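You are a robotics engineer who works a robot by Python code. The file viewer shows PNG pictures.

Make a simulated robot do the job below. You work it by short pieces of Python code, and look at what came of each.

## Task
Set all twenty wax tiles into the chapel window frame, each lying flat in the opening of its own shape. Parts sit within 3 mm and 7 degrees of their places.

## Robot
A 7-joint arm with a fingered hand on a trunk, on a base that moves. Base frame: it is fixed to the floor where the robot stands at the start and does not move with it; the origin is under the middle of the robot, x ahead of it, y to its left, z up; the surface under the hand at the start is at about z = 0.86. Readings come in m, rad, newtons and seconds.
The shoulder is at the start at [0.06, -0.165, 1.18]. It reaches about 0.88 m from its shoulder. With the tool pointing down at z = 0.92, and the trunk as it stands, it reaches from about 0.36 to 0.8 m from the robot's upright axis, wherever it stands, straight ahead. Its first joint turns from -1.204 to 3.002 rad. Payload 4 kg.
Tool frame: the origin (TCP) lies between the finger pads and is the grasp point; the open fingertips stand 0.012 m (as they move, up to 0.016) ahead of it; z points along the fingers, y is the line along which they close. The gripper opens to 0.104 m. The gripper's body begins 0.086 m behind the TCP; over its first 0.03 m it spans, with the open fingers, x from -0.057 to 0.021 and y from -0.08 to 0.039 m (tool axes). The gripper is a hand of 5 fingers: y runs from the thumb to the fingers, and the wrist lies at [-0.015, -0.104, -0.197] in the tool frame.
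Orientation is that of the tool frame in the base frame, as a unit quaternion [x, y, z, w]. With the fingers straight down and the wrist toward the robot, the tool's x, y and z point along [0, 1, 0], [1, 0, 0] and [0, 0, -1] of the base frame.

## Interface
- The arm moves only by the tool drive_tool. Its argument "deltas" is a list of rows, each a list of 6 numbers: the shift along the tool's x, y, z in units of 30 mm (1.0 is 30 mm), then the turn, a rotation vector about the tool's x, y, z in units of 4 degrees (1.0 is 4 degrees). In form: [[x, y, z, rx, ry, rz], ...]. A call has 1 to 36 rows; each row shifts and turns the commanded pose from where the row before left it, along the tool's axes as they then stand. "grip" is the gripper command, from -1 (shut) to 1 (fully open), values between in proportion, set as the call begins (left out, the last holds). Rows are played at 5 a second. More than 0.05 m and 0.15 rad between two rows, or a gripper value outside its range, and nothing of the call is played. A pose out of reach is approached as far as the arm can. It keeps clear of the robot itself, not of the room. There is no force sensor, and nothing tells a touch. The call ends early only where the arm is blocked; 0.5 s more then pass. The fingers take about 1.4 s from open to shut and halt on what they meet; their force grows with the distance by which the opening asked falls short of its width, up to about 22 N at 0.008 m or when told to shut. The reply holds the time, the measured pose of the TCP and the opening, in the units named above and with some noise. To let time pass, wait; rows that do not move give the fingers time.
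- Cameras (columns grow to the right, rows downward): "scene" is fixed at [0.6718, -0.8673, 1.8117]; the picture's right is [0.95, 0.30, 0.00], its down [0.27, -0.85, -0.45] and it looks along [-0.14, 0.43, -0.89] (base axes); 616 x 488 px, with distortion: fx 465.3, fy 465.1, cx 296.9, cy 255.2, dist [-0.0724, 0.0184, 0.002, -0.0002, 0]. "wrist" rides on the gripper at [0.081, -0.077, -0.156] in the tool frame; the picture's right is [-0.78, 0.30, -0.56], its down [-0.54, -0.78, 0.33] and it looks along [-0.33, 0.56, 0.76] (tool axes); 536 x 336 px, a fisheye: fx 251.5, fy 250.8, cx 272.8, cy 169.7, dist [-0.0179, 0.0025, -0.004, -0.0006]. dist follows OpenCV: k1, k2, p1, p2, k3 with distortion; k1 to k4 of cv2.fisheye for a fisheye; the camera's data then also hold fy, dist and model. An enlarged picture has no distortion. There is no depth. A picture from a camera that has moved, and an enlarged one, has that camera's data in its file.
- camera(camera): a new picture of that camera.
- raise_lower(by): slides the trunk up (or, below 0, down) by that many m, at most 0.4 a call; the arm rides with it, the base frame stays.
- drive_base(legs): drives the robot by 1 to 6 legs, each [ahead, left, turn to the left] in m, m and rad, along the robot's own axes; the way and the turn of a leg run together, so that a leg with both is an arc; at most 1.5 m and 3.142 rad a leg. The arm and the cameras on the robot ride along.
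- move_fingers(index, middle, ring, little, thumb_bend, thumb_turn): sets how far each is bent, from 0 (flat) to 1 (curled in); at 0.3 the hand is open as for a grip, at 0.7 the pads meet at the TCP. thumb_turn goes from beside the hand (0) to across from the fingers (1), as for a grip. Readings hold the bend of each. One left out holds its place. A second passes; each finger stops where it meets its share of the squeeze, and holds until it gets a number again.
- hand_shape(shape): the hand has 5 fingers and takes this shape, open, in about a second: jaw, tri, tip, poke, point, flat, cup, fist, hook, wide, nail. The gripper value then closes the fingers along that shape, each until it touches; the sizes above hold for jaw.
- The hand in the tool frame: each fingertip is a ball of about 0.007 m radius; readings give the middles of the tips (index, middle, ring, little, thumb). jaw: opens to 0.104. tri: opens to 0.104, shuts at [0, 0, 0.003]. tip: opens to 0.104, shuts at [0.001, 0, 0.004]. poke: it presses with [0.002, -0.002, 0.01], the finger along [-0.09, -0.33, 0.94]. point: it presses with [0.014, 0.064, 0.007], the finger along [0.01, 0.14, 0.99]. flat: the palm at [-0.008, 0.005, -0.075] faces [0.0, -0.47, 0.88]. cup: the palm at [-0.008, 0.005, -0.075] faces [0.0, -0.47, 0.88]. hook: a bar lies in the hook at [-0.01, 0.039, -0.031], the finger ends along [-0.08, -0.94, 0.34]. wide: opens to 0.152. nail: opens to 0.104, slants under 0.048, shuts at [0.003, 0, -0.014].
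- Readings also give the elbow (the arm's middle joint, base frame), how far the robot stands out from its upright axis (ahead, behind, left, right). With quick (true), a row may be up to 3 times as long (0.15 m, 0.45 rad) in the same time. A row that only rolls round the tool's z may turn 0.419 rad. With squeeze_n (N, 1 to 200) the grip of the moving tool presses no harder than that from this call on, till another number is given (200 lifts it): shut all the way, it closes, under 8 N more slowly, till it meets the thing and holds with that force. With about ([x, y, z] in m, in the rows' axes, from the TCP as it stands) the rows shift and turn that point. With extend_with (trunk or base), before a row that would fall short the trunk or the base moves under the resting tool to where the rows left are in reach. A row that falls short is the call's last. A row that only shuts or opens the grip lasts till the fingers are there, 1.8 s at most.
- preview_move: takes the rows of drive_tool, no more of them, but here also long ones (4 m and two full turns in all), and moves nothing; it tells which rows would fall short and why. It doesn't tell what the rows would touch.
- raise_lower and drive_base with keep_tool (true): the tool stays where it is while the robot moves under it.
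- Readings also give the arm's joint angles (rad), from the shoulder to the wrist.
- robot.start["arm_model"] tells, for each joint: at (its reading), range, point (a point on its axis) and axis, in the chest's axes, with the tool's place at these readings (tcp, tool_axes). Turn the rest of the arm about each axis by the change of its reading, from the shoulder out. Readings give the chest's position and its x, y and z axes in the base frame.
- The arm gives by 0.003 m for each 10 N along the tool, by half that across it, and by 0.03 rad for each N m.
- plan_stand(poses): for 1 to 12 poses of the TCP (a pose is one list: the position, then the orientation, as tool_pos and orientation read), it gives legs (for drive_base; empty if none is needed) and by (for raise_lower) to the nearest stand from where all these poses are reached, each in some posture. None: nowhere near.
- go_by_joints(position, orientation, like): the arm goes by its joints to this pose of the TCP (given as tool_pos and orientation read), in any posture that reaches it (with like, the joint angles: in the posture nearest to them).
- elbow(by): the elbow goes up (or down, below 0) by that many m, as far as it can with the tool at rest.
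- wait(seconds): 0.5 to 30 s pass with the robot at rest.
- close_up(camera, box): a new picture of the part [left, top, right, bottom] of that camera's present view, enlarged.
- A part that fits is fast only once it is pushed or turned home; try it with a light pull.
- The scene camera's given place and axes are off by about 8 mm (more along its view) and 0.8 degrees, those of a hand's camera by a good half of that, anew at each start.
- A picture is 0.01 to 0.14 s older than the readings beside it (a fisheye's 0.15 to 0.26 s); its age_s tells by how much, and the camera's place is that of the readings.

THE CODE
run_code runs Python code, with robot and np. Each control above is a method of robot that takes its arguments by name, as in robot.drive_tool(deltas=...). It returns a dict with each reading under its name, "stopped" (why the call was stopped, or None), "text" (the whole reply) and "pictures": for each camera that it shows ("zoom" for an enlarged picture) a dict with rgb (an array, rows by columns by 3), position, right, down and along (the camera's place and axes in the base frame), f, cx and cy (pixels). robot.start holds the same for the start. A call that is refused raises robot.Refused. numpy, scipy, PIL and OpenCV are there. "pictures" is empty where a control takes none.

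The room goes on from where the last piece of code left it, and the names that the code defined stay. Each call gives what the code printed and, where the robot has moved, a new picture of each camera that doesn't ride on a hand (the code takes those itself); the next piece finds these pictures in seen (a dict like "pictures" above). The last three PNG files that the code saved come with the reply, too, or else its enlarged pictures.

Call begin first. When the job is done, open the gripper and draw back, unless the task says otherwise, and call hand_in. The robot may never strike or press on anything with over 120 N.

Request:
begin()

```text
The code runs in /workdir/runs/start0.
clock: 0.0
tool_pos: [0.311, -0.4201, 1.1792]
orientation: [0.707, 0.708, 0.0, -0.001]
grip_width: 0.1038
shape: jaw
bend: [0.3, 0.3, 0.3, 0.3, 0.3, 0.97]
fingertips: [[0.0064, 0.0583, 0.0026], [-0.0114, 0.0589, 0.0039], [-0.0274, 0.0593, -0.0002], [-0.0428, 0.0569, -0.0194], [-0.0001, -0.0587, 0.0021]]
joint angles: [-0.086, 1.285, 1.138, 2.107, 1.576, -2.009, 0.298]
elbow: [0.0611, -0.4956, 1.1015]
trunk travel left (down, up): [-0.675, 0.235]
robot x, y, heading: [-0.0001, -0.003, -0.001]
stands out: [0.387, 0.24, 0.24, 0.565]
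chest position: [0.0005, -0.005, 1.1808]
chest axes: [[1.0, 0.0, -0.0007], [0.0, 1.0, 0.0041], [0.0007, -0.0041, 1.0]]
at 0 s; pictures: scene
```

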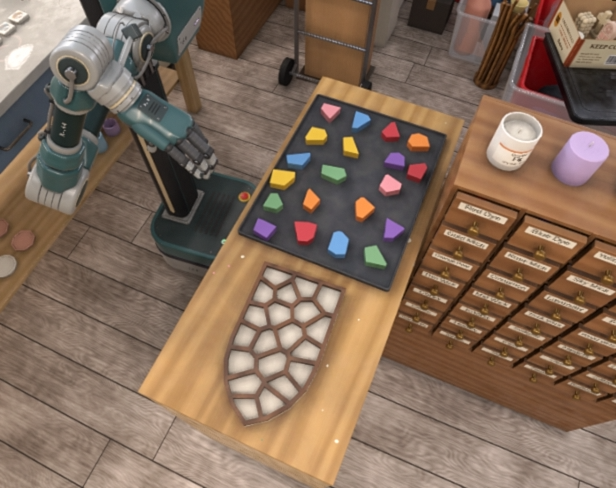

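```python
import json
from PIL import Image
print({k:v for k,v in robot.start.items() if k not in ('pictures','text')})
r=robot.close_up(camera='scene',box=[230,85,455,295]); Image.fromarray(r['pictures']['zoom']['rgb']).save('a.png'); z1=r['pictures']['zoom']
print({k:v for k,v in z1.items() if k!='rgb'}, z1['rgb'].shape)
r=robot.close_up(camera='scene',box=[200,250,370,435]); Image.fromarray(r['pictures']['zoom']['rgb']).save('b.png'); z2=r['pictures']['zoom']
r=robot.camera(camera='wrist'); Image.fromarray(r['pictures']['wrist']['rgb']).save('c.png')
print({k:v for k,v in r['pictures']['wrist'].items() if k!='rgb'})
```

```text
{'stopped': None, 'clock': 0.0, 'tool_pos': [0.311, -0.4201, 1.1792], 'orientation': [0.707, 0.708, 0.0, -0.001], 'grip_width': 0.1038, 'shape': 'jaw', 'bend': [0.3, 0.3, 0.3, 0.3, 0.3, 0.97], 'fingertips': [[0.0064, 0.0583, 0.0026], [-0.0114, 0.0589, 0.0039], [-0.0274, 0.0593, -0.0002], [-0.0428, 0.0569, -0.0194], [-0.0001, -0.0587, 0.0021]], 'joint angles': [-0.086, 1.285, 1.138, 2.107, 1.576, -2.009, 0.298], 'elbow': [0.0611, -0.4956, 1.1015], 'trunk travel left (down, up)': [-0.675, 0.235], 'robot x, y, heading': [-0.0001, -0.003, -0.001], 'stands out': [0.387, 0.24, 0.24, 0.565], 'chest position': [0.0005, -0.005, 1.1808], 'chest axes': [[1.0, 0.0, -0.0007], [0.0, 1.0, 0.0041], [0.0007, -0.0041, 1.0]], 'arm_model': {'at': [-0.08535, 1.28526, 1.13743, 2.10609, 1.57673, -2.00852, 0.2988], 'range': [[-1.15192, 2.96706], [-0.40143, 2.56563], [-2.56563, 2.56563], [0.03491, 2.51327], [-2.86234, 2.86234], [-2.00713, 2.00713], [-3.00197, 3.00197]], 'point': [[0.0592, -0.0902, 0.0003], [0.0592, -0.1602, 0.0006], [0.0567, -0.2582, -0.0276], [0.0609, -0.4919, -0.0769], [0.1101, -0.483, 0.0147], [0.2048, -0.4236, 0.2014], [0.2379, -0.4239, 0.1575]],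 'axis': [[0.0, -1.0, 0.0041], [-0.9964, 0.0003, 0.0845], [-0.0238, -0.9606, -0.2768], [-0.8703, -0.1163, 0.4786], [0.4353, 0.2729, 0.8579], [0.2356, -0.9543, 0.184], [0.6024, -0.0052, -0.7981]], 'slides': [False, False, False, False, False, False, False], 'tcp': [0.3094, -0.41, 0.0042], 'tool_axes': [[-0.0006, 1.0, -0.007], [1.0, 0.0006, 0.0008], [0.0008, -0.007, -1.0]]}}
{'position': array([ 0.6718, -0.8673,  1.8117]), 'right': array([0.9526, 0.3043, 0.    ]), 'down': array([ 0.2715, -0.8499, -0.4516]), 'along': array([-0.1374,  0.4302, -0.8922]), 'f': 1061.1, 'cx': 201.2, 'cy': 396.3, 'age_s': 0.104} (488, 616, 3)
{'position': array([ 0.2339, -0.339 ,  1.3372]), 'right': array([ 0.2959, -0.7765,  0.5563]), 'down': array([-0.7771, -0.5344, -0.3324]), 'along': array([ 0.5555, -0.334 , -0.7616]), 'f': 251.5, 'cx': 272.8, 'cy': 169.7, 'fy': 250.8, 'dist': array([-0.0179,  0.0025, -0.004 , -0.0006]), 'model': 'fisheye', 'age_s': 0.217}
at 0 s; pictures: a.png, b.png, c.png
```

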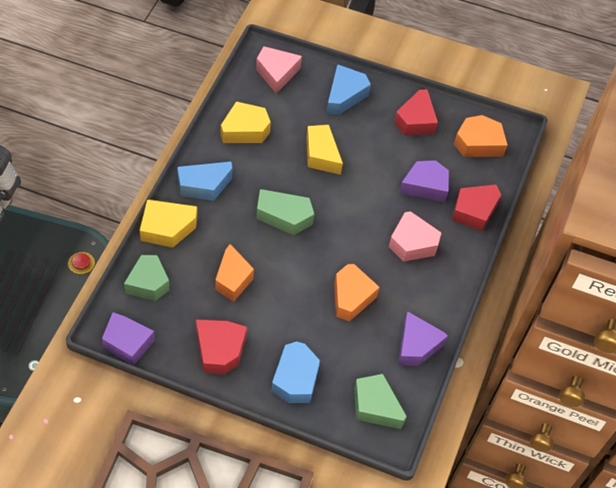

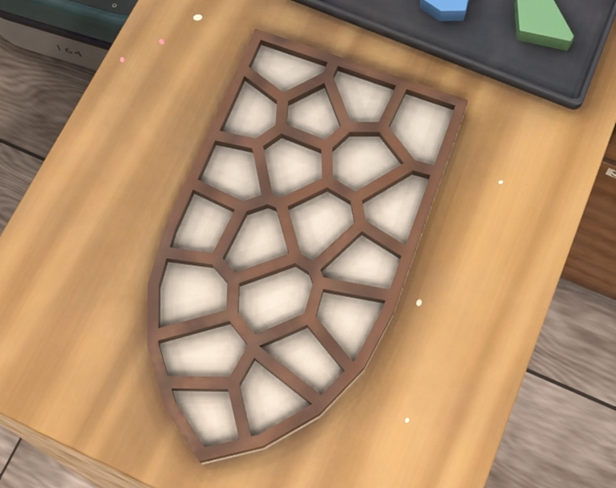

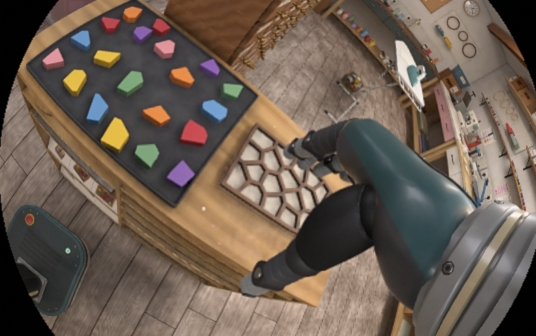

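```python
import cv2, pickle, os
from scipy.spatial.transform import Rotation as Rot
np.set_printoptions(precision=4,suppress=True,linewidth=160)
def camR(p): return np.array([p['right'],p['down'],p['along']],float)
def proj(p,P):
    P=np.asarray(P,float); c=(P-np.array(p['position']))@camR(p).T
    x=c[...,0]/c[...,2]; y=c[...,1]/c[...,2]
    fx=p['f']; fy=p.get('fy',fx)
    if p.get('model')=='fisheye':
        rr=np.hypot(c[...,0],c[...,1])+1e-12; th=np.arctan2(rr,c[...,2]); k=p['dist']
        td=th*(1+k[0]*th**2+k[1]*th**4+k[2]*th**6+k[3]*th**8)
        x=c[...,0]/rr*td; y=c[...,1]/rr*td
    elif p.get('dist') is not None:
        k=p['dist']; r2=x*x+y*y; s=1+k[0]*r2+k[1]*r2*r2+k[4]*r2**3
        x,y=x*s+2*k[2]*x*y+k[3]*(r2+2*x*x), y*s+k[2]*(r2+2*y*y)+2*k[3]*x*y
    return np.stack([fx*x+p['cx'],fy*y+p['cy']],-1)
def ray(p,uv):
    uv=np.asarray(uv,float); fx=p['f']; fy=p.get('fy',fx)
    x=(uv[...,0]-p['cx'])/fx; y=(uv[...,1]-p['cy'])/fy
    if p.get('model')=='fisheye':
        td=np.hypot(x,y)+1e-12; th=td.copy(); k=p['dist']
        for i in range(10): th=td/(1+k[0]*th**2+k[1]*th**4+k[2]*th**6+k[3]*th**8)
        d=np.stack([x/td*np.sin(th),y/td*np.sin(th),np.cos(th)],-1)
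    else:
        if p.get('dist') is not None:
            k=p['dist']; x0,y0=x.copy(),y.copy()
            for i in range(10):
                r2=x*x+y*y; s=1+k[0]*r2+k[1]*r2*r2+k[4]*r2**3
                x,y=(x0-2*k[2]*x*y-k[3]*(r2+2*x*x))/s,(y0-k[2]*(r2+2*y*y)-2*k[3]*x*y)/s
        d=np.stack([x,y,np.ones_like(x)],-1); d/=np.linalg.norm(d,axis=-1,keepdims=True)
    return d@camR(p)
def hit(p,uv,z):
    d=ray(p,uv); o=np.array(p['position']); return o+d*((z-o[2])/d[...,2])[...,None]
# top view: image right = +x, image up = +y
def ortho(p,x0,x1,y0,y1,z,res=0.0005):
    xs=np.arange(x0,x1-1e-9,res); ys=np.arange(y1,y0+1e-9,-res)
    X,Y=np.meshgrid(xs,ys); uv=proj(p,np.stack([X,Y,np.full_like(X,z)],-1)).astype(np.float32)
    im=cv2.remap(p['rgb'],uv[...,0],uv[...,1],cv2.INTER_CUBIC)
    h,w=p['rgb'].shape[:2]
    m=(uv[...,0]>2)&(uv[...,0]<w-3)&(uv[...,1]>2)&(uv[...,1]<h-3)
    return im,m
def save(n,im): Image.fromarray(im).save(n)
print(hit(z1,[[250,25],[547,118],[412,480],[68,345]],0.865))
print(hit(z2,[[256,30],[467,102],[201,462]],0.865))
sc=robot.start['pictures']['scene']
print(hit(sc,[[323,77],[464,119],[140,392],[335,484]],0.86))
SZ=[]
for cy in np.arange(120,440,55):
    for cx in np.arange(255,430,75):
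        box=[int(cx-51),int(cy-40),int(cx+52),int(cy+41)]
        if cy>300 and cx>380: continue
        SZ.append(robot.close_up(camera='scene',box=box)['pictures']['zoom'])
print(len(SZ),SZ[0]['f'])
def mosaic(ps,x0,x1,y0,y1,z,res=0.0005):
    acc=0;w=0
    for p in ps:
        im,m=ortho(p,x0,x1,y0,y1,z,res); acc=acc+im.astype(float)*m[...,None]; w=w+m
    return (acc/np.maximum(w,1)[...,None]).astype(np.uint8)
save('a.png',mosaic(SZ,0.35,0.85,-0.40,0.15,0.875))
save('b.png',mosaic(SZ,0.40,0.75,-0.78,-0.32,0.868))
```

```text
[[ 0.4286  0.089   0.865 ]
 [ 0.7964  0.0531  0.865 ]
 [ 0.7466 -0.4351  0.865 ]
 [ 0.378  -0.3962  0.865 ]]
[[ 0.4619 -0.4482  0.865 ]
 [ 0.6541 -0.4578  0.865 ]
 [ 0.5416 -0.7948  0.865 ]]
[[ 0.4213  0.1648  0.86  ]
 [ 0.8345  0.1312  0.86  ]
 [ 0.3177 -0.7992  0.86  ]
 [ 0.7377 -0.8406  0.86  ]]
16 2723.4
at 0 s; pictures: a.png, b.png
```

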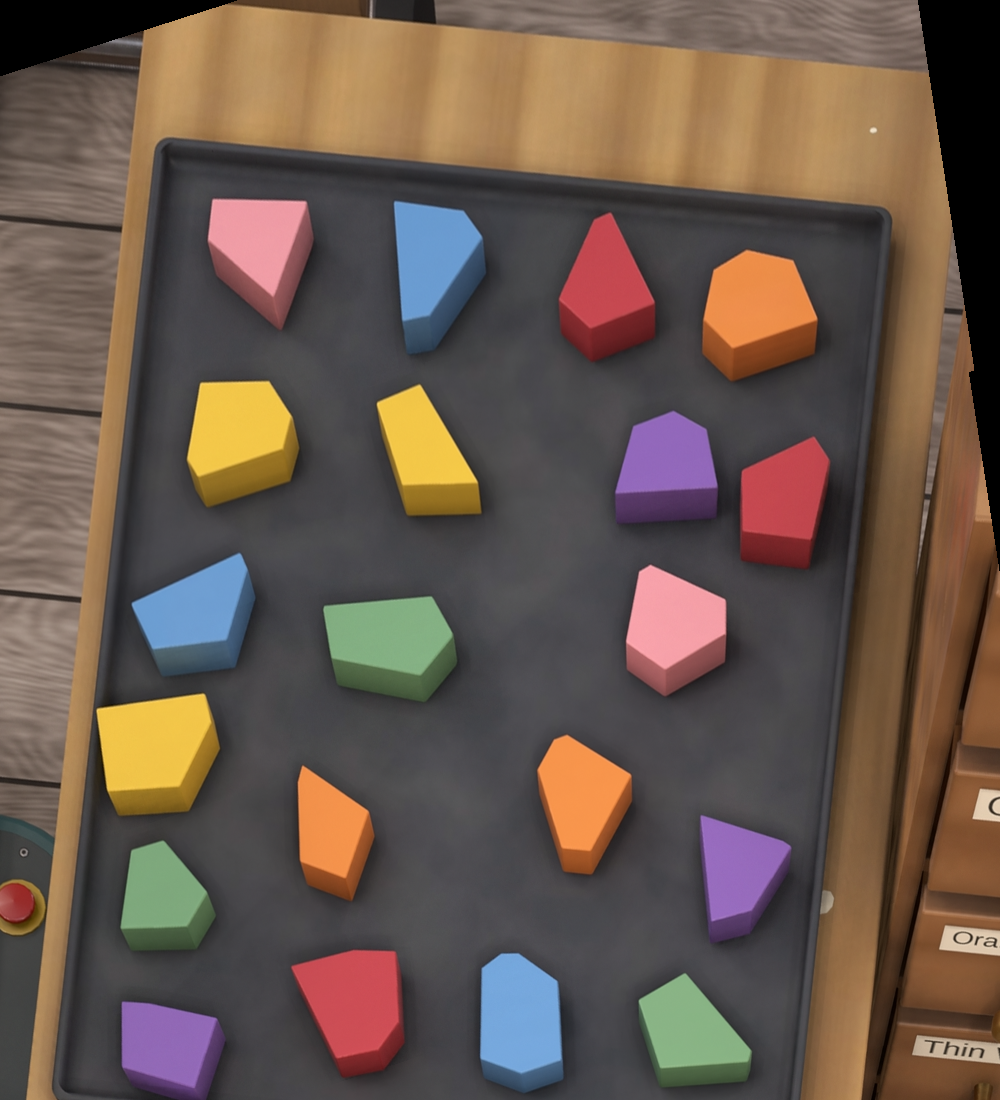

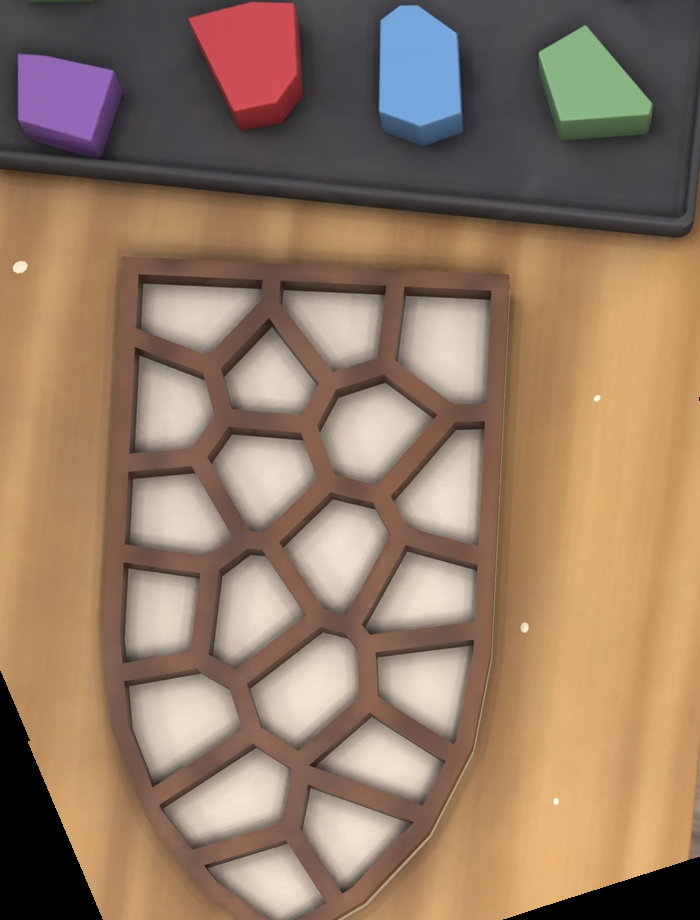

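```python
AM=robot.start['arm_model']
q0=np.array(AM['at']); QR=np.array(AM['range']); JP=np.array(AM['point']); JA=np.array(AM['axis']); JA/=np.linalg.norm(JA,axis=1,keepdims=True)
T0p=np.array(AM['tcp']); T0R=Rot.from_matrix(np.array(AM['tool_axes']).T).as_matrix()
def rod(a,t):
    K=np.array([[0,-a[2],a[1]],[a[2],0,-a[0]],[-a[1],a[0],0]]); return np.eye(3)+np.sin(t)*K+(1-np.cos(t))*K@K
def fk(q,full=False):
    R=np.eye(3); t=np.zeros(3); pts=[];axs=[]
    for i in range(7):
        pts.append(R@JP[i]+t); axs.append(R@JA[i])
        Ri=rod(JA[i],q[i]-q0[i]); t=R@(JP[i]-Ri@JP[i])+t; R=R@Ri
    p=R@T0p+t; RR=R@T0R
    return (p,RR,np.array(pts),np.array(axs)) if full else (p,RR)
def Rdown(yaw):  # yaw = direction of tool y (thumb->fingers) in base frame
    c,s=np.cos(yaw),np.sin(yaw); return np.array([[-s,c,0],[c,s,0],[0,0,-1.]]).T
def ik(p,R,qi,it=60,marg=0.05):
    q=qi.copy()
    for k in range(it):
        pp,RR,pts,axs=fk(q,True)
        e=np.r_[p-pp,0.3*Rot.from_matrix(R@RR.T).as_rotvec()]
        if np.linalg.norm(e)<1e-4: return q,True
        J=np.r_[np.cross(axs,pp-pts).T,0.3*axs.T]
        act=np.ones(7)
        for _ in range(2):
            Ja=J*act; dq=Ja.T@np.linalg.solve(Ja@Ja.T+1e-4*np.eye(6),e)
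            act=act*~(((q<=QR[:,0]+marg+1e-6)&(dq<0))|((q>=QR[:,1]-marg-1e-6)&(dq>0)))
        dq*=min(1,0.4/(np.abs(dq).max()+1e-9)); q=np.clip(q+dq,QR[:,0]+marg,QR[:,1]-marg)
    return q,False
p,R,pts,axs=fk(q0,True); print(pts); print('wrist in tool',(pts[5]-p)@R, 'axis7 in tool',axs[6]@R)
print(np.linalg.norm(pts[3]-pts[1]),np.linalg.norm(pts[5]-pts[3]))
rng=np.random.default_rng(0)
for ch in (1.18,1.35):
  print('chest',ch)
  for xy in [(0.42,0),(0.45,-0.35),(0.72,0),(0.7,-0.35),(0.55,-0.5),(0.55,-0.75),(0.55,-0.2)]:
    s=''
    for yaw in range(-180,180,15):
        ok=False
        for t in range(4):
            qi=q0 if t==0 else rng.uniform(QR[:,0],QR[:,1])
            q,ok=ik(np.array([xy[0],xy[1],0.88-ch]),Rdown(np.radians(yaw)),qi,40)
            if ok:break
        s+=('#' if ok else '.')+('|' if yaw%90==75 else '')
    print(xy,s)
```

```text
[[ 0.0592 -0.0902  0.0003]
 [ 0.0592 -0.1602  0.0006]
 [ 0.0567 -0.2582 -0.0276]
 [ 0.0609 -0.4919 -0.0769]
 [ 0.1101 -0.483   0.0147]
 [ 0.2048 -0.4236  0.2014]
 [ 0.2379 -0.4239  0.1575]]
wrist in tool [-0.0149 -0.1045 -0.1972] axis7 in tool [0.     0.6018 0.7986]
0.3406376814153126 0.32066024075335564
chest 1.18
(0.42, 0) ##....|.#.##.|#...##|######|
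(0.45, -0.35) ######|######|######|######|
(0.72, 0) ......|..####|.##.##|......|
(0.7, -0.35) ......|.##.##|#.#...|......|
(0.55, -0.5) ..####|######|######|......|
(0.55, -0.75) ......|......|......|......|
(0.55, -0.2) ####..|######|######|######|
chest 1.35
(0.42, 0) #.###.|##.###|######|######|
(0.45, -0.35) #.####|######|######|######|
(0.72, 0) ......|....#.|#.#...|......|
(0.7, -0.35) ......|..####|##....|......|
(0.55, -0.5) ....##|######|####..|......|
(0.55, -0.75) ......|......|......|......|
(0.55, -0.2) #.##.#|######|######|######|
at 0 s; pictures: none, as the robot has not moved
```

```python
ST={}
def upd(r):
    for k,v in r.items():
        if k not in('pictures','text'): ST[k]=v
    if r.get('stopped'): print('STOPPED:',r['stopped'])
    return r
upd(robot.start)
def pose(): return np.array(ST['tool_pos']),Rot.from_quat(ST['orientation']).as_matrix()
def yawof(R): return np.arctan2(R[1,1],R[0,1])
def mkrows(p0,R0,p1,R1,step=0.03,astep=0.10,rv=None):
    if rv is None: rv=Rot.from_matrix(R0.T@R1).as_rotvec()
    n=int(max(1,np.ceil(np.linalg.norm(p1-p0)/step-1e-6),np.ceil(np.linalg.norm(rv)/astep-1e-6)))
    rows=[];R=R0.copy();dR=Rot.from_rotvec(rv/n).as_matrix()
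    for i in range(n):
        rows.append([float(v) for v in np.r_[R.T@(p1-p0)/n/0.03,np.degrees(rv/n)/4]]); R=R@dR
    return rows
def goto(p1,R1=None,step=0.03,astep=0.10,rv=None,**kw):
    p0,R0=pose(); R1=R0 if R1 is None else R1
    rows=mkrows(p0,R0,np.array(p1,float),R1,step,astep,rv)
    for i in range(0,len(rows),36):
        r=upd(robot.drive_tool(deltas=rows[i:i+36],**kw))
        if r.get('stopped'): break
    return r
def show():
    p,R=pose(); print('t',ST['clock'],'p',p,'yaw %.1f'%np.degrees(yawof(R)),'tilt',np.degrees(R[:2,2]).round(2),'w',ST['grip_width'],'q',ST['joint angles'],'base',ST['robot x, y, heading'],'chest z',ST['chest position'][2])
for sh in ['tri','tip','nail']:
    r=upd(robot.hand_shape(shape=sh)); print(sh,r['bend'],r['fingertips'])
    for g in (0.3,0,-0.3):
        r=upd(robot.drive_tool(deltas=[[0]*6],grip=g)); print('  ',g,r['grip_width'],r['bend'],r['fingertips'])
print(r['text']); print(r['pictures'].keys())
print(hit(sc,[[190,110],[0,310]],0.0),hit(sc,[[243,197],[152,230],[210,268],[215,175]],0.2))
```

```text
tri [0.31, 0.3, 0.93, 0.92, 0.3, 0.97] [[0.0094, 0.0587, 0.0034], [-0.0092, 0.0586, 0.004], [-0.0252, -0.0073, -0.0528], [-0.0373, -0.0083, -0.0561], [-0.0001, -0.0587, 0.0021]]
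   0.3 0.0675 [0.44, 0.44, 0.95, 0.96, 0.44, 0.99] [[0.0089, 0.0408, 0.0041], [-0.0098, 0.0409, 0.0048], [-0.0258, -0.0069, -0.0548], [-0.0362, -0.0083, -0.0619], [0.0, -0.0422, 0.0026]]
   0 0.051 [0.5, 0.5, 0.95, 0.96, 0.51, 1.0] [[0.0073, 0.0339, 0.0044], [-0.0092, 0.0331, 0.0041], [-0.0258, -0.0069, -0.0548], [-0.0362, -0.0083, -0.0619], [0.0001, -0.0332, 0.0033]]
   -0.3 0.0379 [0.57, 0.56, 0.95, 0.96, 0.55, 1.0] [[0.008, 0.024, 0.0045], [-0.0078, 0.0255, 0.0037], [-0.0251, -0.0071, -0.0556], [-0.0362, -0.0083, -0.0619], [0.0004, -0.0258, 0.0028]]
tip [0.32, 0.91, 0.95, 0.96, 0.34, 0.98] [[0.0012, 0.0542, 0.0045], [-0.009, -0.0044, -0.043], [-0.0244, -0.0069, -0.0548], [-0.0362, -0.0083, -0.0619], [-0.0005, -0.0589, 0.0025]]
   0.3 0.0645 [0.45, 0.93, 0.95, 0.96, 0.45, 1.0] [[-0.0004, 0.0385, 0.0043], [-0.0091, -0.0031, -0.0487], [-0.025, -0.0067, -0.0554], [-0.0362, -0.0083, -0.0619], [0.0004, -0.039, 0.0018]]
   0 0.0512 [0.5, 0.93, 0.95, 0.96, 0.5, 1.0] [[-0.0001, 0.0325, 0.0049], [-0.0093, -0.0036, -0.0476], [-0.025, -0.0067, -0.0554], [-0.0364, -0.0084, -0.0609], [-0.0001, -0.0341, 0.0032]]
   -0.3 0.0374 [0.56, 0.93, 0.95, 0.96, 0.55, 1.0] [[-0.0002, 0.0253, 0.0039], [-0.0084, -0.0038, -0.0471], [-0.0253, -0.0075, -0.0544], [-0.0369, -0.0077, -0.0619], [0.0002, -0.0249, 0.0031]]
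nail [0.31, 0.93, 0.95, 0.96, 0.33, 1.0] [[-0.0002, 0.0585, 0.0027], [-0.0092, -0.0034, -0.0471], [-0.0253, -0.0075, -0.0544], [-0.0369, -0.0077, -0.0619], [-0.0007, -0.059, 0.002]]
   0.3 0.0701 [0.51, 0.94, 0.96, 0.97, 0.48, 1.0] [[0.0016, 0.0323, 0.0032], [-0.0096, -0.0029, -0.0487], [-0.0251, -0.0061, -0.0564], [-0.0355, -0.0083, -0.0629], [0.0011, -0.0339, 0.0019]]
   0 0.0531 [0.58, 0.93, 0.95, 0.96, 0.38, 1.0] [[0.0005, 0.0313, -0.0104], [-0.0096, -0.0045, -0.0479], [-0.0243, -0.0077, -0.0548], [-0.036, -0.0073, -0.0618], [0.0002, -0.0327, -0.0108]]
   -0.3 0.0346 [0.7, 0.93, 0.95, 0.96, 0.47, 1.0] [[0.0022, 0.0229, -0.0141], [-0.0087, -0.0042, -0.0466], [-0.0243, -0.0077, -0.0548], [-0.0369, -0.0086, -0.0621], [0.0019, -0.0247, -0.0147]]
clock: 14.6
tool_pos: [0.3104, -0.4185, 1.1824]
orientation: [0.707, 0.708, 0.0, -0.002]
grip_width: 0.0346
shape: nail
bend: [0.7, 0.93, 0.95, 0.96, 0.47, 1.0]
fingertips: [[0.0022, 0.0229, -0.0141], [-0.0087, -0.0042, -0.0466], [-0.0243, -0.0077, -0.0548], [-0.0369, -0.0086, -0.0621], [0.0019, -0.0247, -0.0147]]
joint angles: [-0.084, 1.286, 1.138, 2.108, 1.581, -2.011, 0.304]
elbow: [0.0601, -0.4972, 1.0999]
joints allow a turn about the tool's z of: [0.524, -1.222]
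trunk travel left (down, up): [-0.675, 0.235]
robot x, y, heading: [-0.0001, -0.003, -0.001]
stands out: [0.375, 0.24, 0.24, 0.565]
chest position: [0.0005, -0.005, 1.1808]
chest axes: [[1.0, 0.0, -0.0007], [0.0, 1.0, 0.0041], [0.0007, -0.0041, 1.0]]
dict_keys([])
[[-0.4034  0.6516  0.    ]
 [-0.7253 -0.6218  0.    ]] [[ 0.1276  0.1002  0.2   ]
 [-0.1663 -0.1588  0.2   ]
 [ 0.1226 -0.244   0.2   ]
 [-0.0272  0.1699  0.2   ]]
at 15 s; pictures: scene
```

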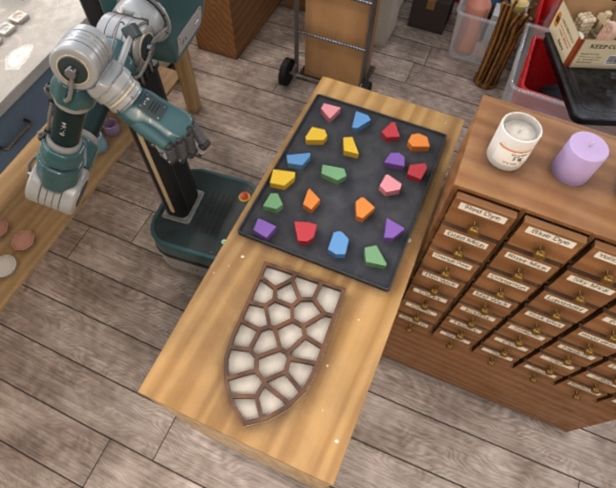

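```python
L=[]
for i in range(8):
    r=robot.camera(camera='wrist'); p=r['pictures']['wrist']
    print(r.get('clock'),r.get('tool_pos'),r.get('orientation'),p['position'],p['along'],p['right'])
for i in range(6):
    r=upd(robot.wait(seconds=0.5)); print(r['clock'],r['tool_pos'],r['orientation'],r['joint angles'],r['chest position'],r['robot x, y, heading'])
upd(robot.hand_shape(shape='tri'))
goto([0.50,-0.45,1.05],Rdown(np.radians(-20))); show()
r=robot.camera(camera='wrist'); save('a.png',r['pictures']['wrist']['rgb'])
r=robot.close_up(camera='wrist',box=[150,60,400,260]); z=r['pictures']['zoom']; save('b.png',z['rgb']); print({k:v for k,v in z.items() if k!='rgb'},z['rgb'].shape)
```

```text
None None None [ 0.2337 -0.3368  1.336 ] [ 0.5545 -0.3323 -0.7629] [ 0.2971 -0.7773  0.5545]
None None None [ 0.2337 -0.3368  1.336 ] [ 0.5545 -0.3323 -0.7629] [ 0.2971 -0.7773  0.5545]
None None None [ 0.2337 -0.3368  1.336 ] [ 0.5545 -0.3323 -0.7629] [ 0.2971 -0.7773  0.5545]
None None None [ 0.2337 -0.3368  1.336 ] [ 0.5545 -0.3323 -0.7629] [ 0.2971 -0.7773  0.5545]
None None None [ 0.2337 -0.3368  1.336 ] [ 0.5545 -0.3323 -0.7629] [ 0.2971 -0.7773  0.5545]
None None None [ 0.2337 -0.3368  1.336 ] [ 0.5545 -0.3323 -0.7629] [ 0.2971 -0.7773  0.5545]
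None None None [ 0.2337 -0.3368  1.336 ] [ 0.5545 -0.3323 -0.7629] [ 0.2971 -0.7773  0.5545]
None None None [ 0.2337 -0.3368  1.336 ] [ 0.5545 -0.3323 -0.7629] [ 0.2971 -0.7773  0.5545]
15.1 [0.3103, -0.4185, 1.1824] [0.707, 0.708, 0.0, -0.002] [-0.084, 1.286, 1.138, 2.108, 1.581, -2.011, 0.304] [0.0005, -0.005, 1.1808] [-0.0001, -0.003, -0.001]
15.6 [0.3103, -0.4185, 1.1824] [0.707, 0.708, 0.0, -0.002] [-0.084, 1.286, 1.138, 2.108, 1.581, -2.011, 0.304] [0.0005, -0.005, 1.1808] [-0.0001, -0.003, -0.001]
16.1 [0.3103, -0.4185, 1.1824] [0.707, 0.708, 0.0, -0.002] [-0.084, 1.286, 1.138, 2.108, 1.581, -2.011, 0.304] [0.0005, -0.005, 1.1808] [-0.0001, -0.003, -0.001]
16.6 [0.3103, -0.4185, 1.1824] [0.707, 0.708, 0.0, -0.002] [-0.084, 1.286, 1.138, 2.108, 1.581, -2.011, 0.304] [0.0005, -0.005, 1.1808] [-0.0001, -0.003, -0.001]
17.2 [0.3103, -0.4185, 1.1824] [0.707, 0.708, 0.0, -0.002] [-0.084, 1.286, 1.138, 2.108, 1.581, -2.011, 0.304] [0.0005, -0.005, 1.1808] [-0.0001, -0.003, -0.001]
17.7 [0.3103, -0.4185, 1.1824] [0.707, 0.708, 0.0, -0.002] [-0.084, 1.286, 1.138, 2.108, 1.581, -2.011, 0.304] [0.0005, -0.005, 1.1808] [-0.0001, -0.003, -0.001]
t 20.8 p [ 0.5002 -0.4501  1.0502] yaw -19.8 tilt [0.09 0.07] w 0.0965 q [-0.422, 1.628, 0.583, 1.854, 1.253, -1.201, 0.714] base [-0.0001, -0.003, -0.001] chest z 1.1823
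{'position': array([ 0.4563, -0.3477,  1.2064]), 'right': array([ 0.0145, -0.8302,  0.5572]), 'down': array([-0.9119, -0.2397, -0.3334]), 'along': array([ 0.4104, -0.5032, -0.7605]), 'f': 453.2, 'cx': 262.1, 'cy': 291.4, 'age_s': 0.208} (536, 536, 3)
at 22 s; pictures: scene, a.png, b.png
```

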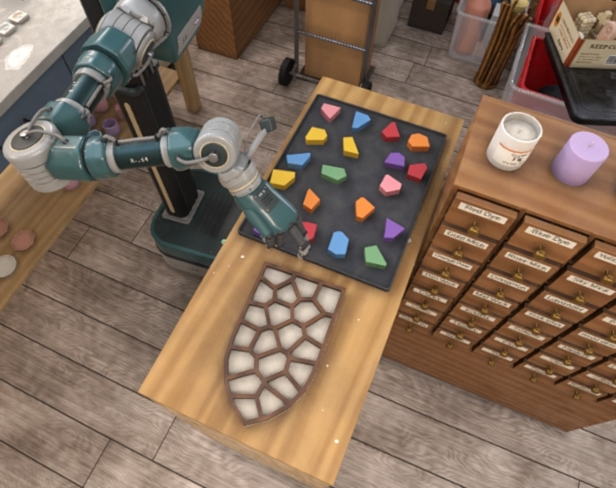

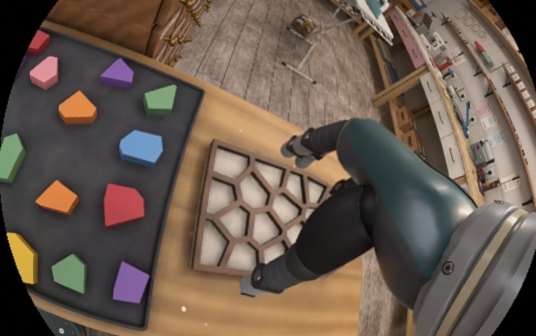

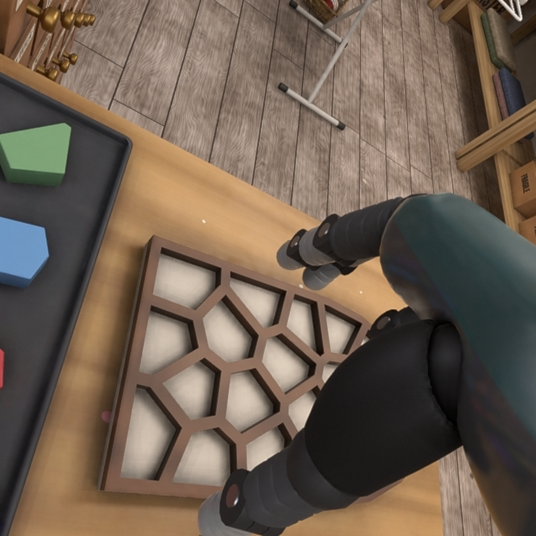

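```python
VIEWS=[]
def survey(region_pts,size=110):
    upd(robot.wait(seconds=0.6))
    w=robot.camera(camera='wrist')['pictures']['wrist']
    uv=proj(w,region_pts); ok=(uv[:,0]>25)&(uv[:,0]<400)&(uv[:,1]>15)&(uv[:,1]<320)
    cells=sorted({(int(u//80),int(v//80)) for u,v in uv[ok]})
    zs=[]
    for a,b in cells:
        cx,cy=a*80+40,b*80+40
        l=int(np.clip(cx-size/2,0,536-size));t=int(np.clip(cy-size/2,0,336-size))
        try: zs.append(robot.close_up(camera='wrist',box=[l,t,l+size,t+size])['pictures']['zoom'])
        except robot.Refused as e: print(e)
    VIEWS.append(dict(w=w,zs=zs,st=dict(ST))); return w
gx,gy=np.meshgrid(np.linspace(0.41,0.76,12),np.linspace(-0.39,0.05,14)); RP=np.c_[gx.ravel(),gy.ravel(),np.full(gx.size,0.88)]
gx,gy=np.meshgrid(np.linspace(0.47,0.64,6),np.linspace(-0.77,-0.46,10)); RP=np.r_[RP,np.c_[gx.ravel(),gy.ravel(),np.full(gx.size,0.87)]]
ims=[]
for p,yaw in [([0.50,-0.45,1.05],-20),([0.66,-0.38,1.03],0),([0.52,-0.28,1.03],0),([0.66,-0.18,1.03],10),([0.52,-0.10,1.03],10),([0.60,-0.02,1.03],50)]:
    goto(p,Rdown(np.radians(yaw))); show(); ims.append(survey(RP)['rgb'])
save('a.png',np.vstack([np.hstack(ims[i:i+2]) for i in (0,2,4)]))
print([len(v['zs']) for v in VIEWS],[z['f'] for z in VIEWS[0]['zs']])
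```

```text
t 24.0 p [ 0.4991 -0.4507  1.0491] yaw -20.5 tilt [0.12 0.22] w 0.0965 q [-0.424, 1.63, 0.581, 1.854, 1.25, -1.201, 0.724] base [-0.0001, -0.003, -0.001] chest z 1.1823
t 29.4 p [ 0.6594 -0.3789  1.0291] yaw -0.2 tilt [-0.08 -0.24] w 0.0965 q [-0.953, 2.199, 0.726, 1.337, 1.805, -0.731, 0.298] base [-0.0001, -0.003, -0.001] chest z 1.1794
t 34.3 p [ 0.519  -0.2814  1.0295] yaw -0.3 tilt [ 0.32 -0.16] w 0.0965 q [-0.593, 1.983, 0.56, 2.049, 1.325, -0.892, 0.915] base [-0.0001, -0.003, -0.001] chest z 1.1795
t 39.7 p [ 0.6595 -0.1792  1.029 ] yaw 10.0 tilt [-0.18  0.15] w 0.0965 q [-0.979, 2.461, 0.794, 1.541, 1.655, -0.686, 0.667] base [-0.0001, -0.003, -0.001] chest z 1.1796
t 44.5 p [ 0.5202 -0.1012  1.0293] yaw 10.0 tilt [ 0.1  -0.24] w 0.0965 q [-0.81, 2.414, 0.806, 2.107, 1.279, -0.846, 1.292] base [-0.0001, -0.003, -0.001] chest z 1.1793
t 49.6 p [ 0.6002 -0.0197  1.03  ] yaw 50.2 tilt [0.15 0.07] w 0.0965 q [-1.127, 2.555, 1.075, 1.613, 1.918, -0.684, 0.023] base [-0.0001, -0.003, -0.001] chest z 1.181
[16, 14, 17, 13, 14, 9] [288.8, 245.4, 125.0, 285.3, 492.8, 657.0, 694.9, 505.9, 786.4, 1007.7, 1037.8, 806.5, 1154.0, 923.0, 987.1, 771.4]
at 52 s; pictures: scene, a.png
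```

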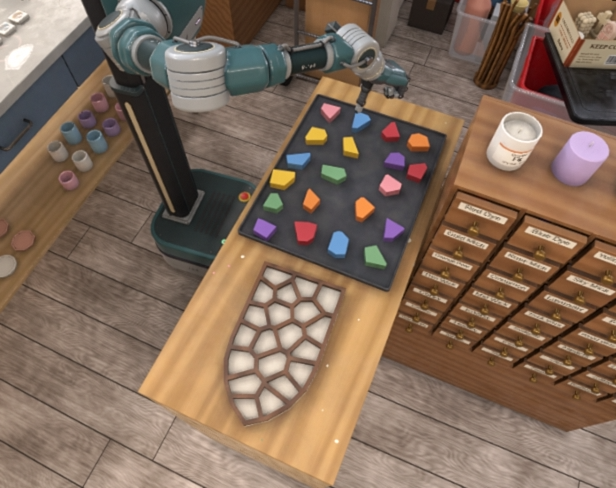

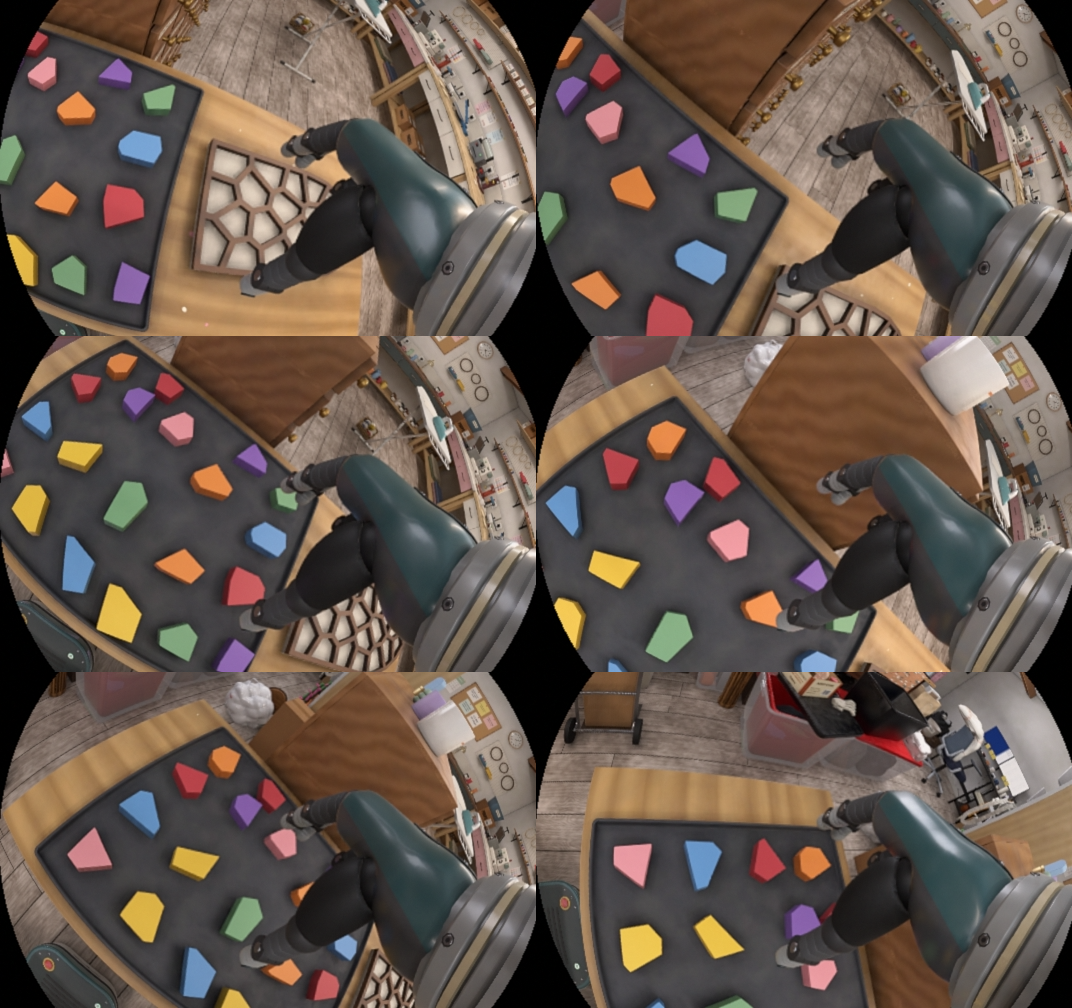

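```python
goto([0.50,-0.25,1.08],Rdown(np.radians(0))); show()
r=upd(robot.drive_base(legs=[[0.0,0,-0.10],[0.03,-0.33,0]])); show(); print(ST['stands out'])
```

```text
t 56.2 p [ 0.4997 -0.249   1.0807] yaw 0.0 tilt [-0.08  0.24] w 0.0965 q [-0.532, 2.004, 0.681, 2.107, 1.436, -1.033, 0.932] base [-0.0001, -0.003, -0.001] chest z 1.1788
t 59.7 p [ 0.4696 -0.6266  1.082 ] yaw -5.7 tilt [-0.24  0.09] w 0.0965 q [-0.532, 2.009, 0.682, 2.107, 1.438, -1.035, 0.93] base [-0.0021, -0.3281, -0.102] chest z 1.1793
[0.577, 0.24, 0.24, 0.55]
at 60 s; pictures: scene
```

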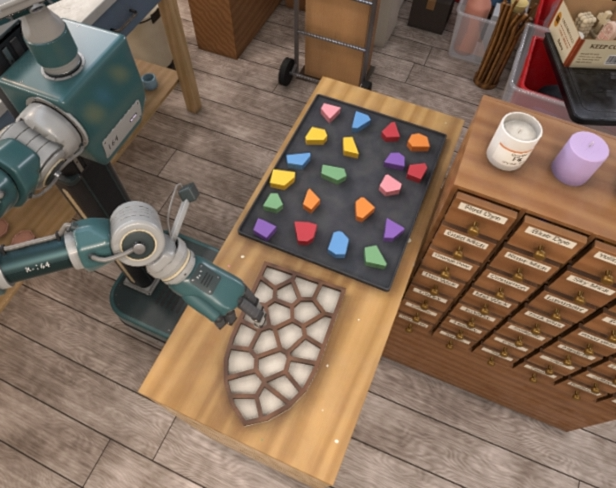

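```python
ims=[]
for p,yaw in [([0.56,-0.66,1.0],0),([0.58,-0.76,0.99],-20),([0.60,-0.56,0.98],0),([0.52,-0.70,0.98],-60),([0.60,-0.58,0.99],50),([0.58,-0.44,1.0],30)]:
    goto(p,Rdown(np.radians(yaw))); show(); ims.append(survey(RP)['rgb'])
save('a.png',np.vstack([np.hstack(ims[i:i+2]) for i in (0,2,4)]))
goto([0.40,-0.85,1.10],Rdown(np.radians(-30))); show()
```

```text
t 63.4 p [ 0.561  -0.6615  0.9991] yaw -0.2 tilt [-0.08 -0.24] w 0.0965 q [-0.859, 2.164, 0.663, 1.777, 1.449, -0.691, 0.737] base [-0.0021, -0.3285, -0.102] chest z 1.179
t 67.8 p [ 0.5785 -0.7599  0.9899] yaw -20.4 tilt [-0.26  0.38] w 0.0965 q [-0.892, 2.149, 0.623, 1.585, 1.41, -0.756, 0.913] base [-0.0021, -0.3285, -0.102] chest z 1.1793
t 72.1 p [ 0.6    -0.5613  0.9801] yaw 0.2 tilt [-0.08 -0.24] w 0.0965 q [-0.998, 2.436, 0.745, 1.728, 1.342, -0.675, 1.052] base [-0.0021, -0.3285, -0.102] chest z 1.18
t 77.9 p [ 0.5191 -0.7003  0.9802] yaw -60.1 tilt [0.24 0.42] w 0.0965 q [-0.869, 2.302, 0.609, 1.864, 1.239, -1.243, 1.946] base [-0.0021, -0.3285, -0.102] chest z 1.1803
t 85.1 p [ 0.5987 -0.5813  0.9896] yaw 49.9 tilt [-0.07  0.15] w 0.0965 q [-1.161, 2.32, 0.942, 1.417, 2.332, -0.773, -0.733] base [-0.0021, -0.3285, -0.102] chest z 1.18
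t 89.9 p [ 0.5792 -0.4405  0.9995] yaw 30.2 tilt [ 0.04 -0.16] w 0.0965 q [-1.0, 2.562, 0.833, 1.751, 1.684, -0.529, 0.494] base [-0.0021, -0.3285, -0.102] chest z 1.1798
t 98.3 p [ 0.3988 -0.8475  1.1007] yaw -30.0 tilt [0.36 0.07] w 0.0965 q [-0.017, 1.428, 0.515, 1.904, 1.18, -1.566, 0.616] base [-0.0021, -0.3285, -0.102] chest z 1.1815
at 98 s; pictures: scene, a.png
```

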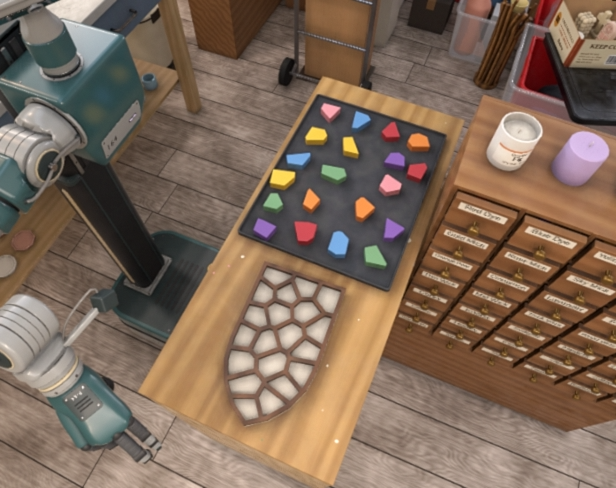

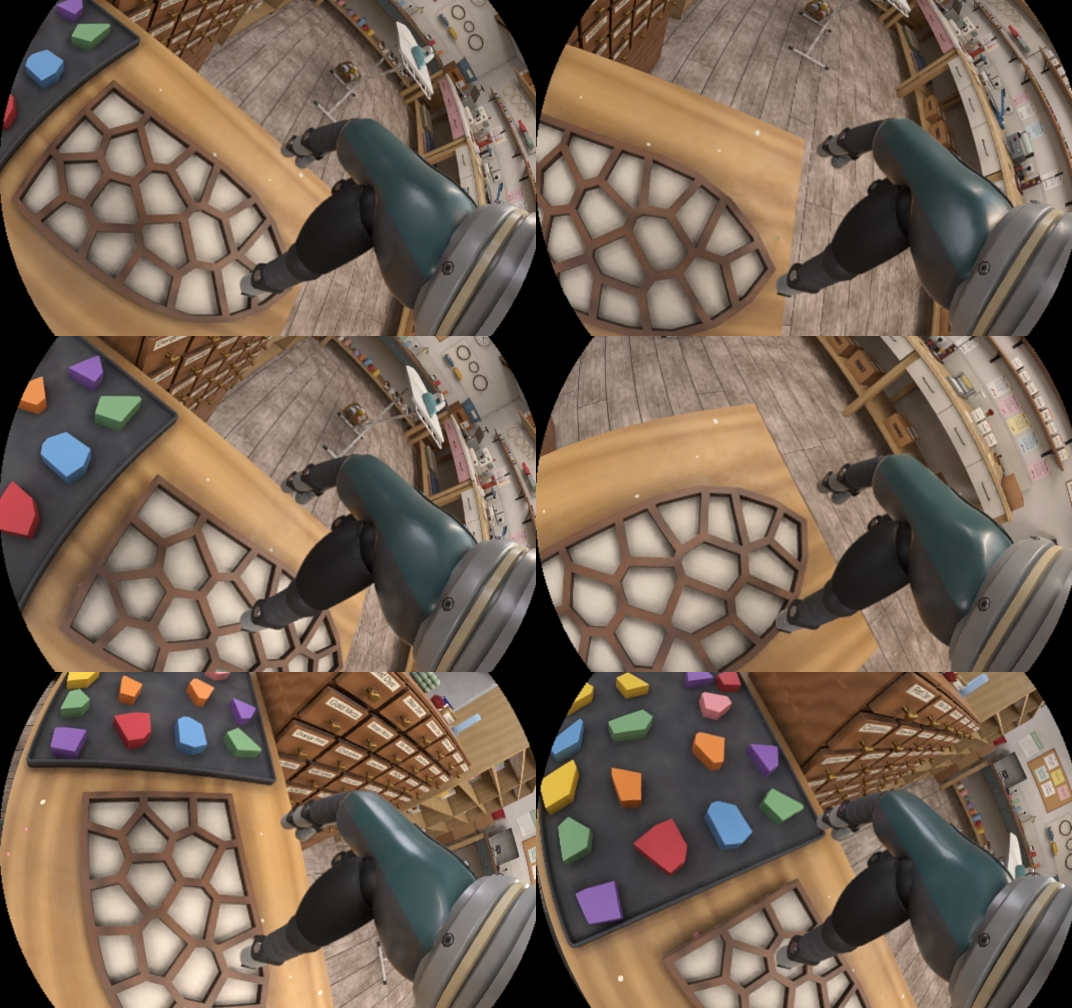

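```python
def scene_zooms(pts,size=(103,81),stride=(70,52)):
    uv=proj(sc,pts); cells=sorted({(int(u//stride[0]),int(v//stride[1])) for u,v in uv}); out=[]
    for a,b in cells:
        cx,cy=(a+.5)*stride[0],(b+.5)*stride[1]
        l=int(np.clip(cx-size[0]/2,0,616-size[0]));t=int(np.clip(cy-size[1]/2,0,488-size[1]))
        out.append(robot.close_up(camera='scene',box=[l,t,l+size[0],t+size[1]])['pictures']['zoom'])
    return out
gx,gy=np.meshgrid(np.linspace(0.39,0.78,22),np.linspace(-0.41,0.07,24)); RT=np.c_[gx.ravel(),gy.ravel(),np.full(gx.size,0.88)]
gx,gy=np.meshgrid(np.linspace(0.45,0.66,14),np.linspace(-0.80,-0.44,20)); RF=np.c_[gx.ravel(),gy.ravel(),np.full(gx.size,0.87)]
SZ=scene_zooms(np.r_[RT,RF]); print(len(SZ))
pickle.dump((VIEWS,SZ),open('survey.pkl','wb'))
imF=mosaic(SZ,0.44,0.67,-0.80,-0.44,0.868,0.0003); save('a.png',imF)
imT=mosaic(SZ,0.38,0.78,-0.42,0.07,0.875,0.0004); save('b.png',imT)
```

```text
24
at 104 s; pictures: a.png, b.png
```

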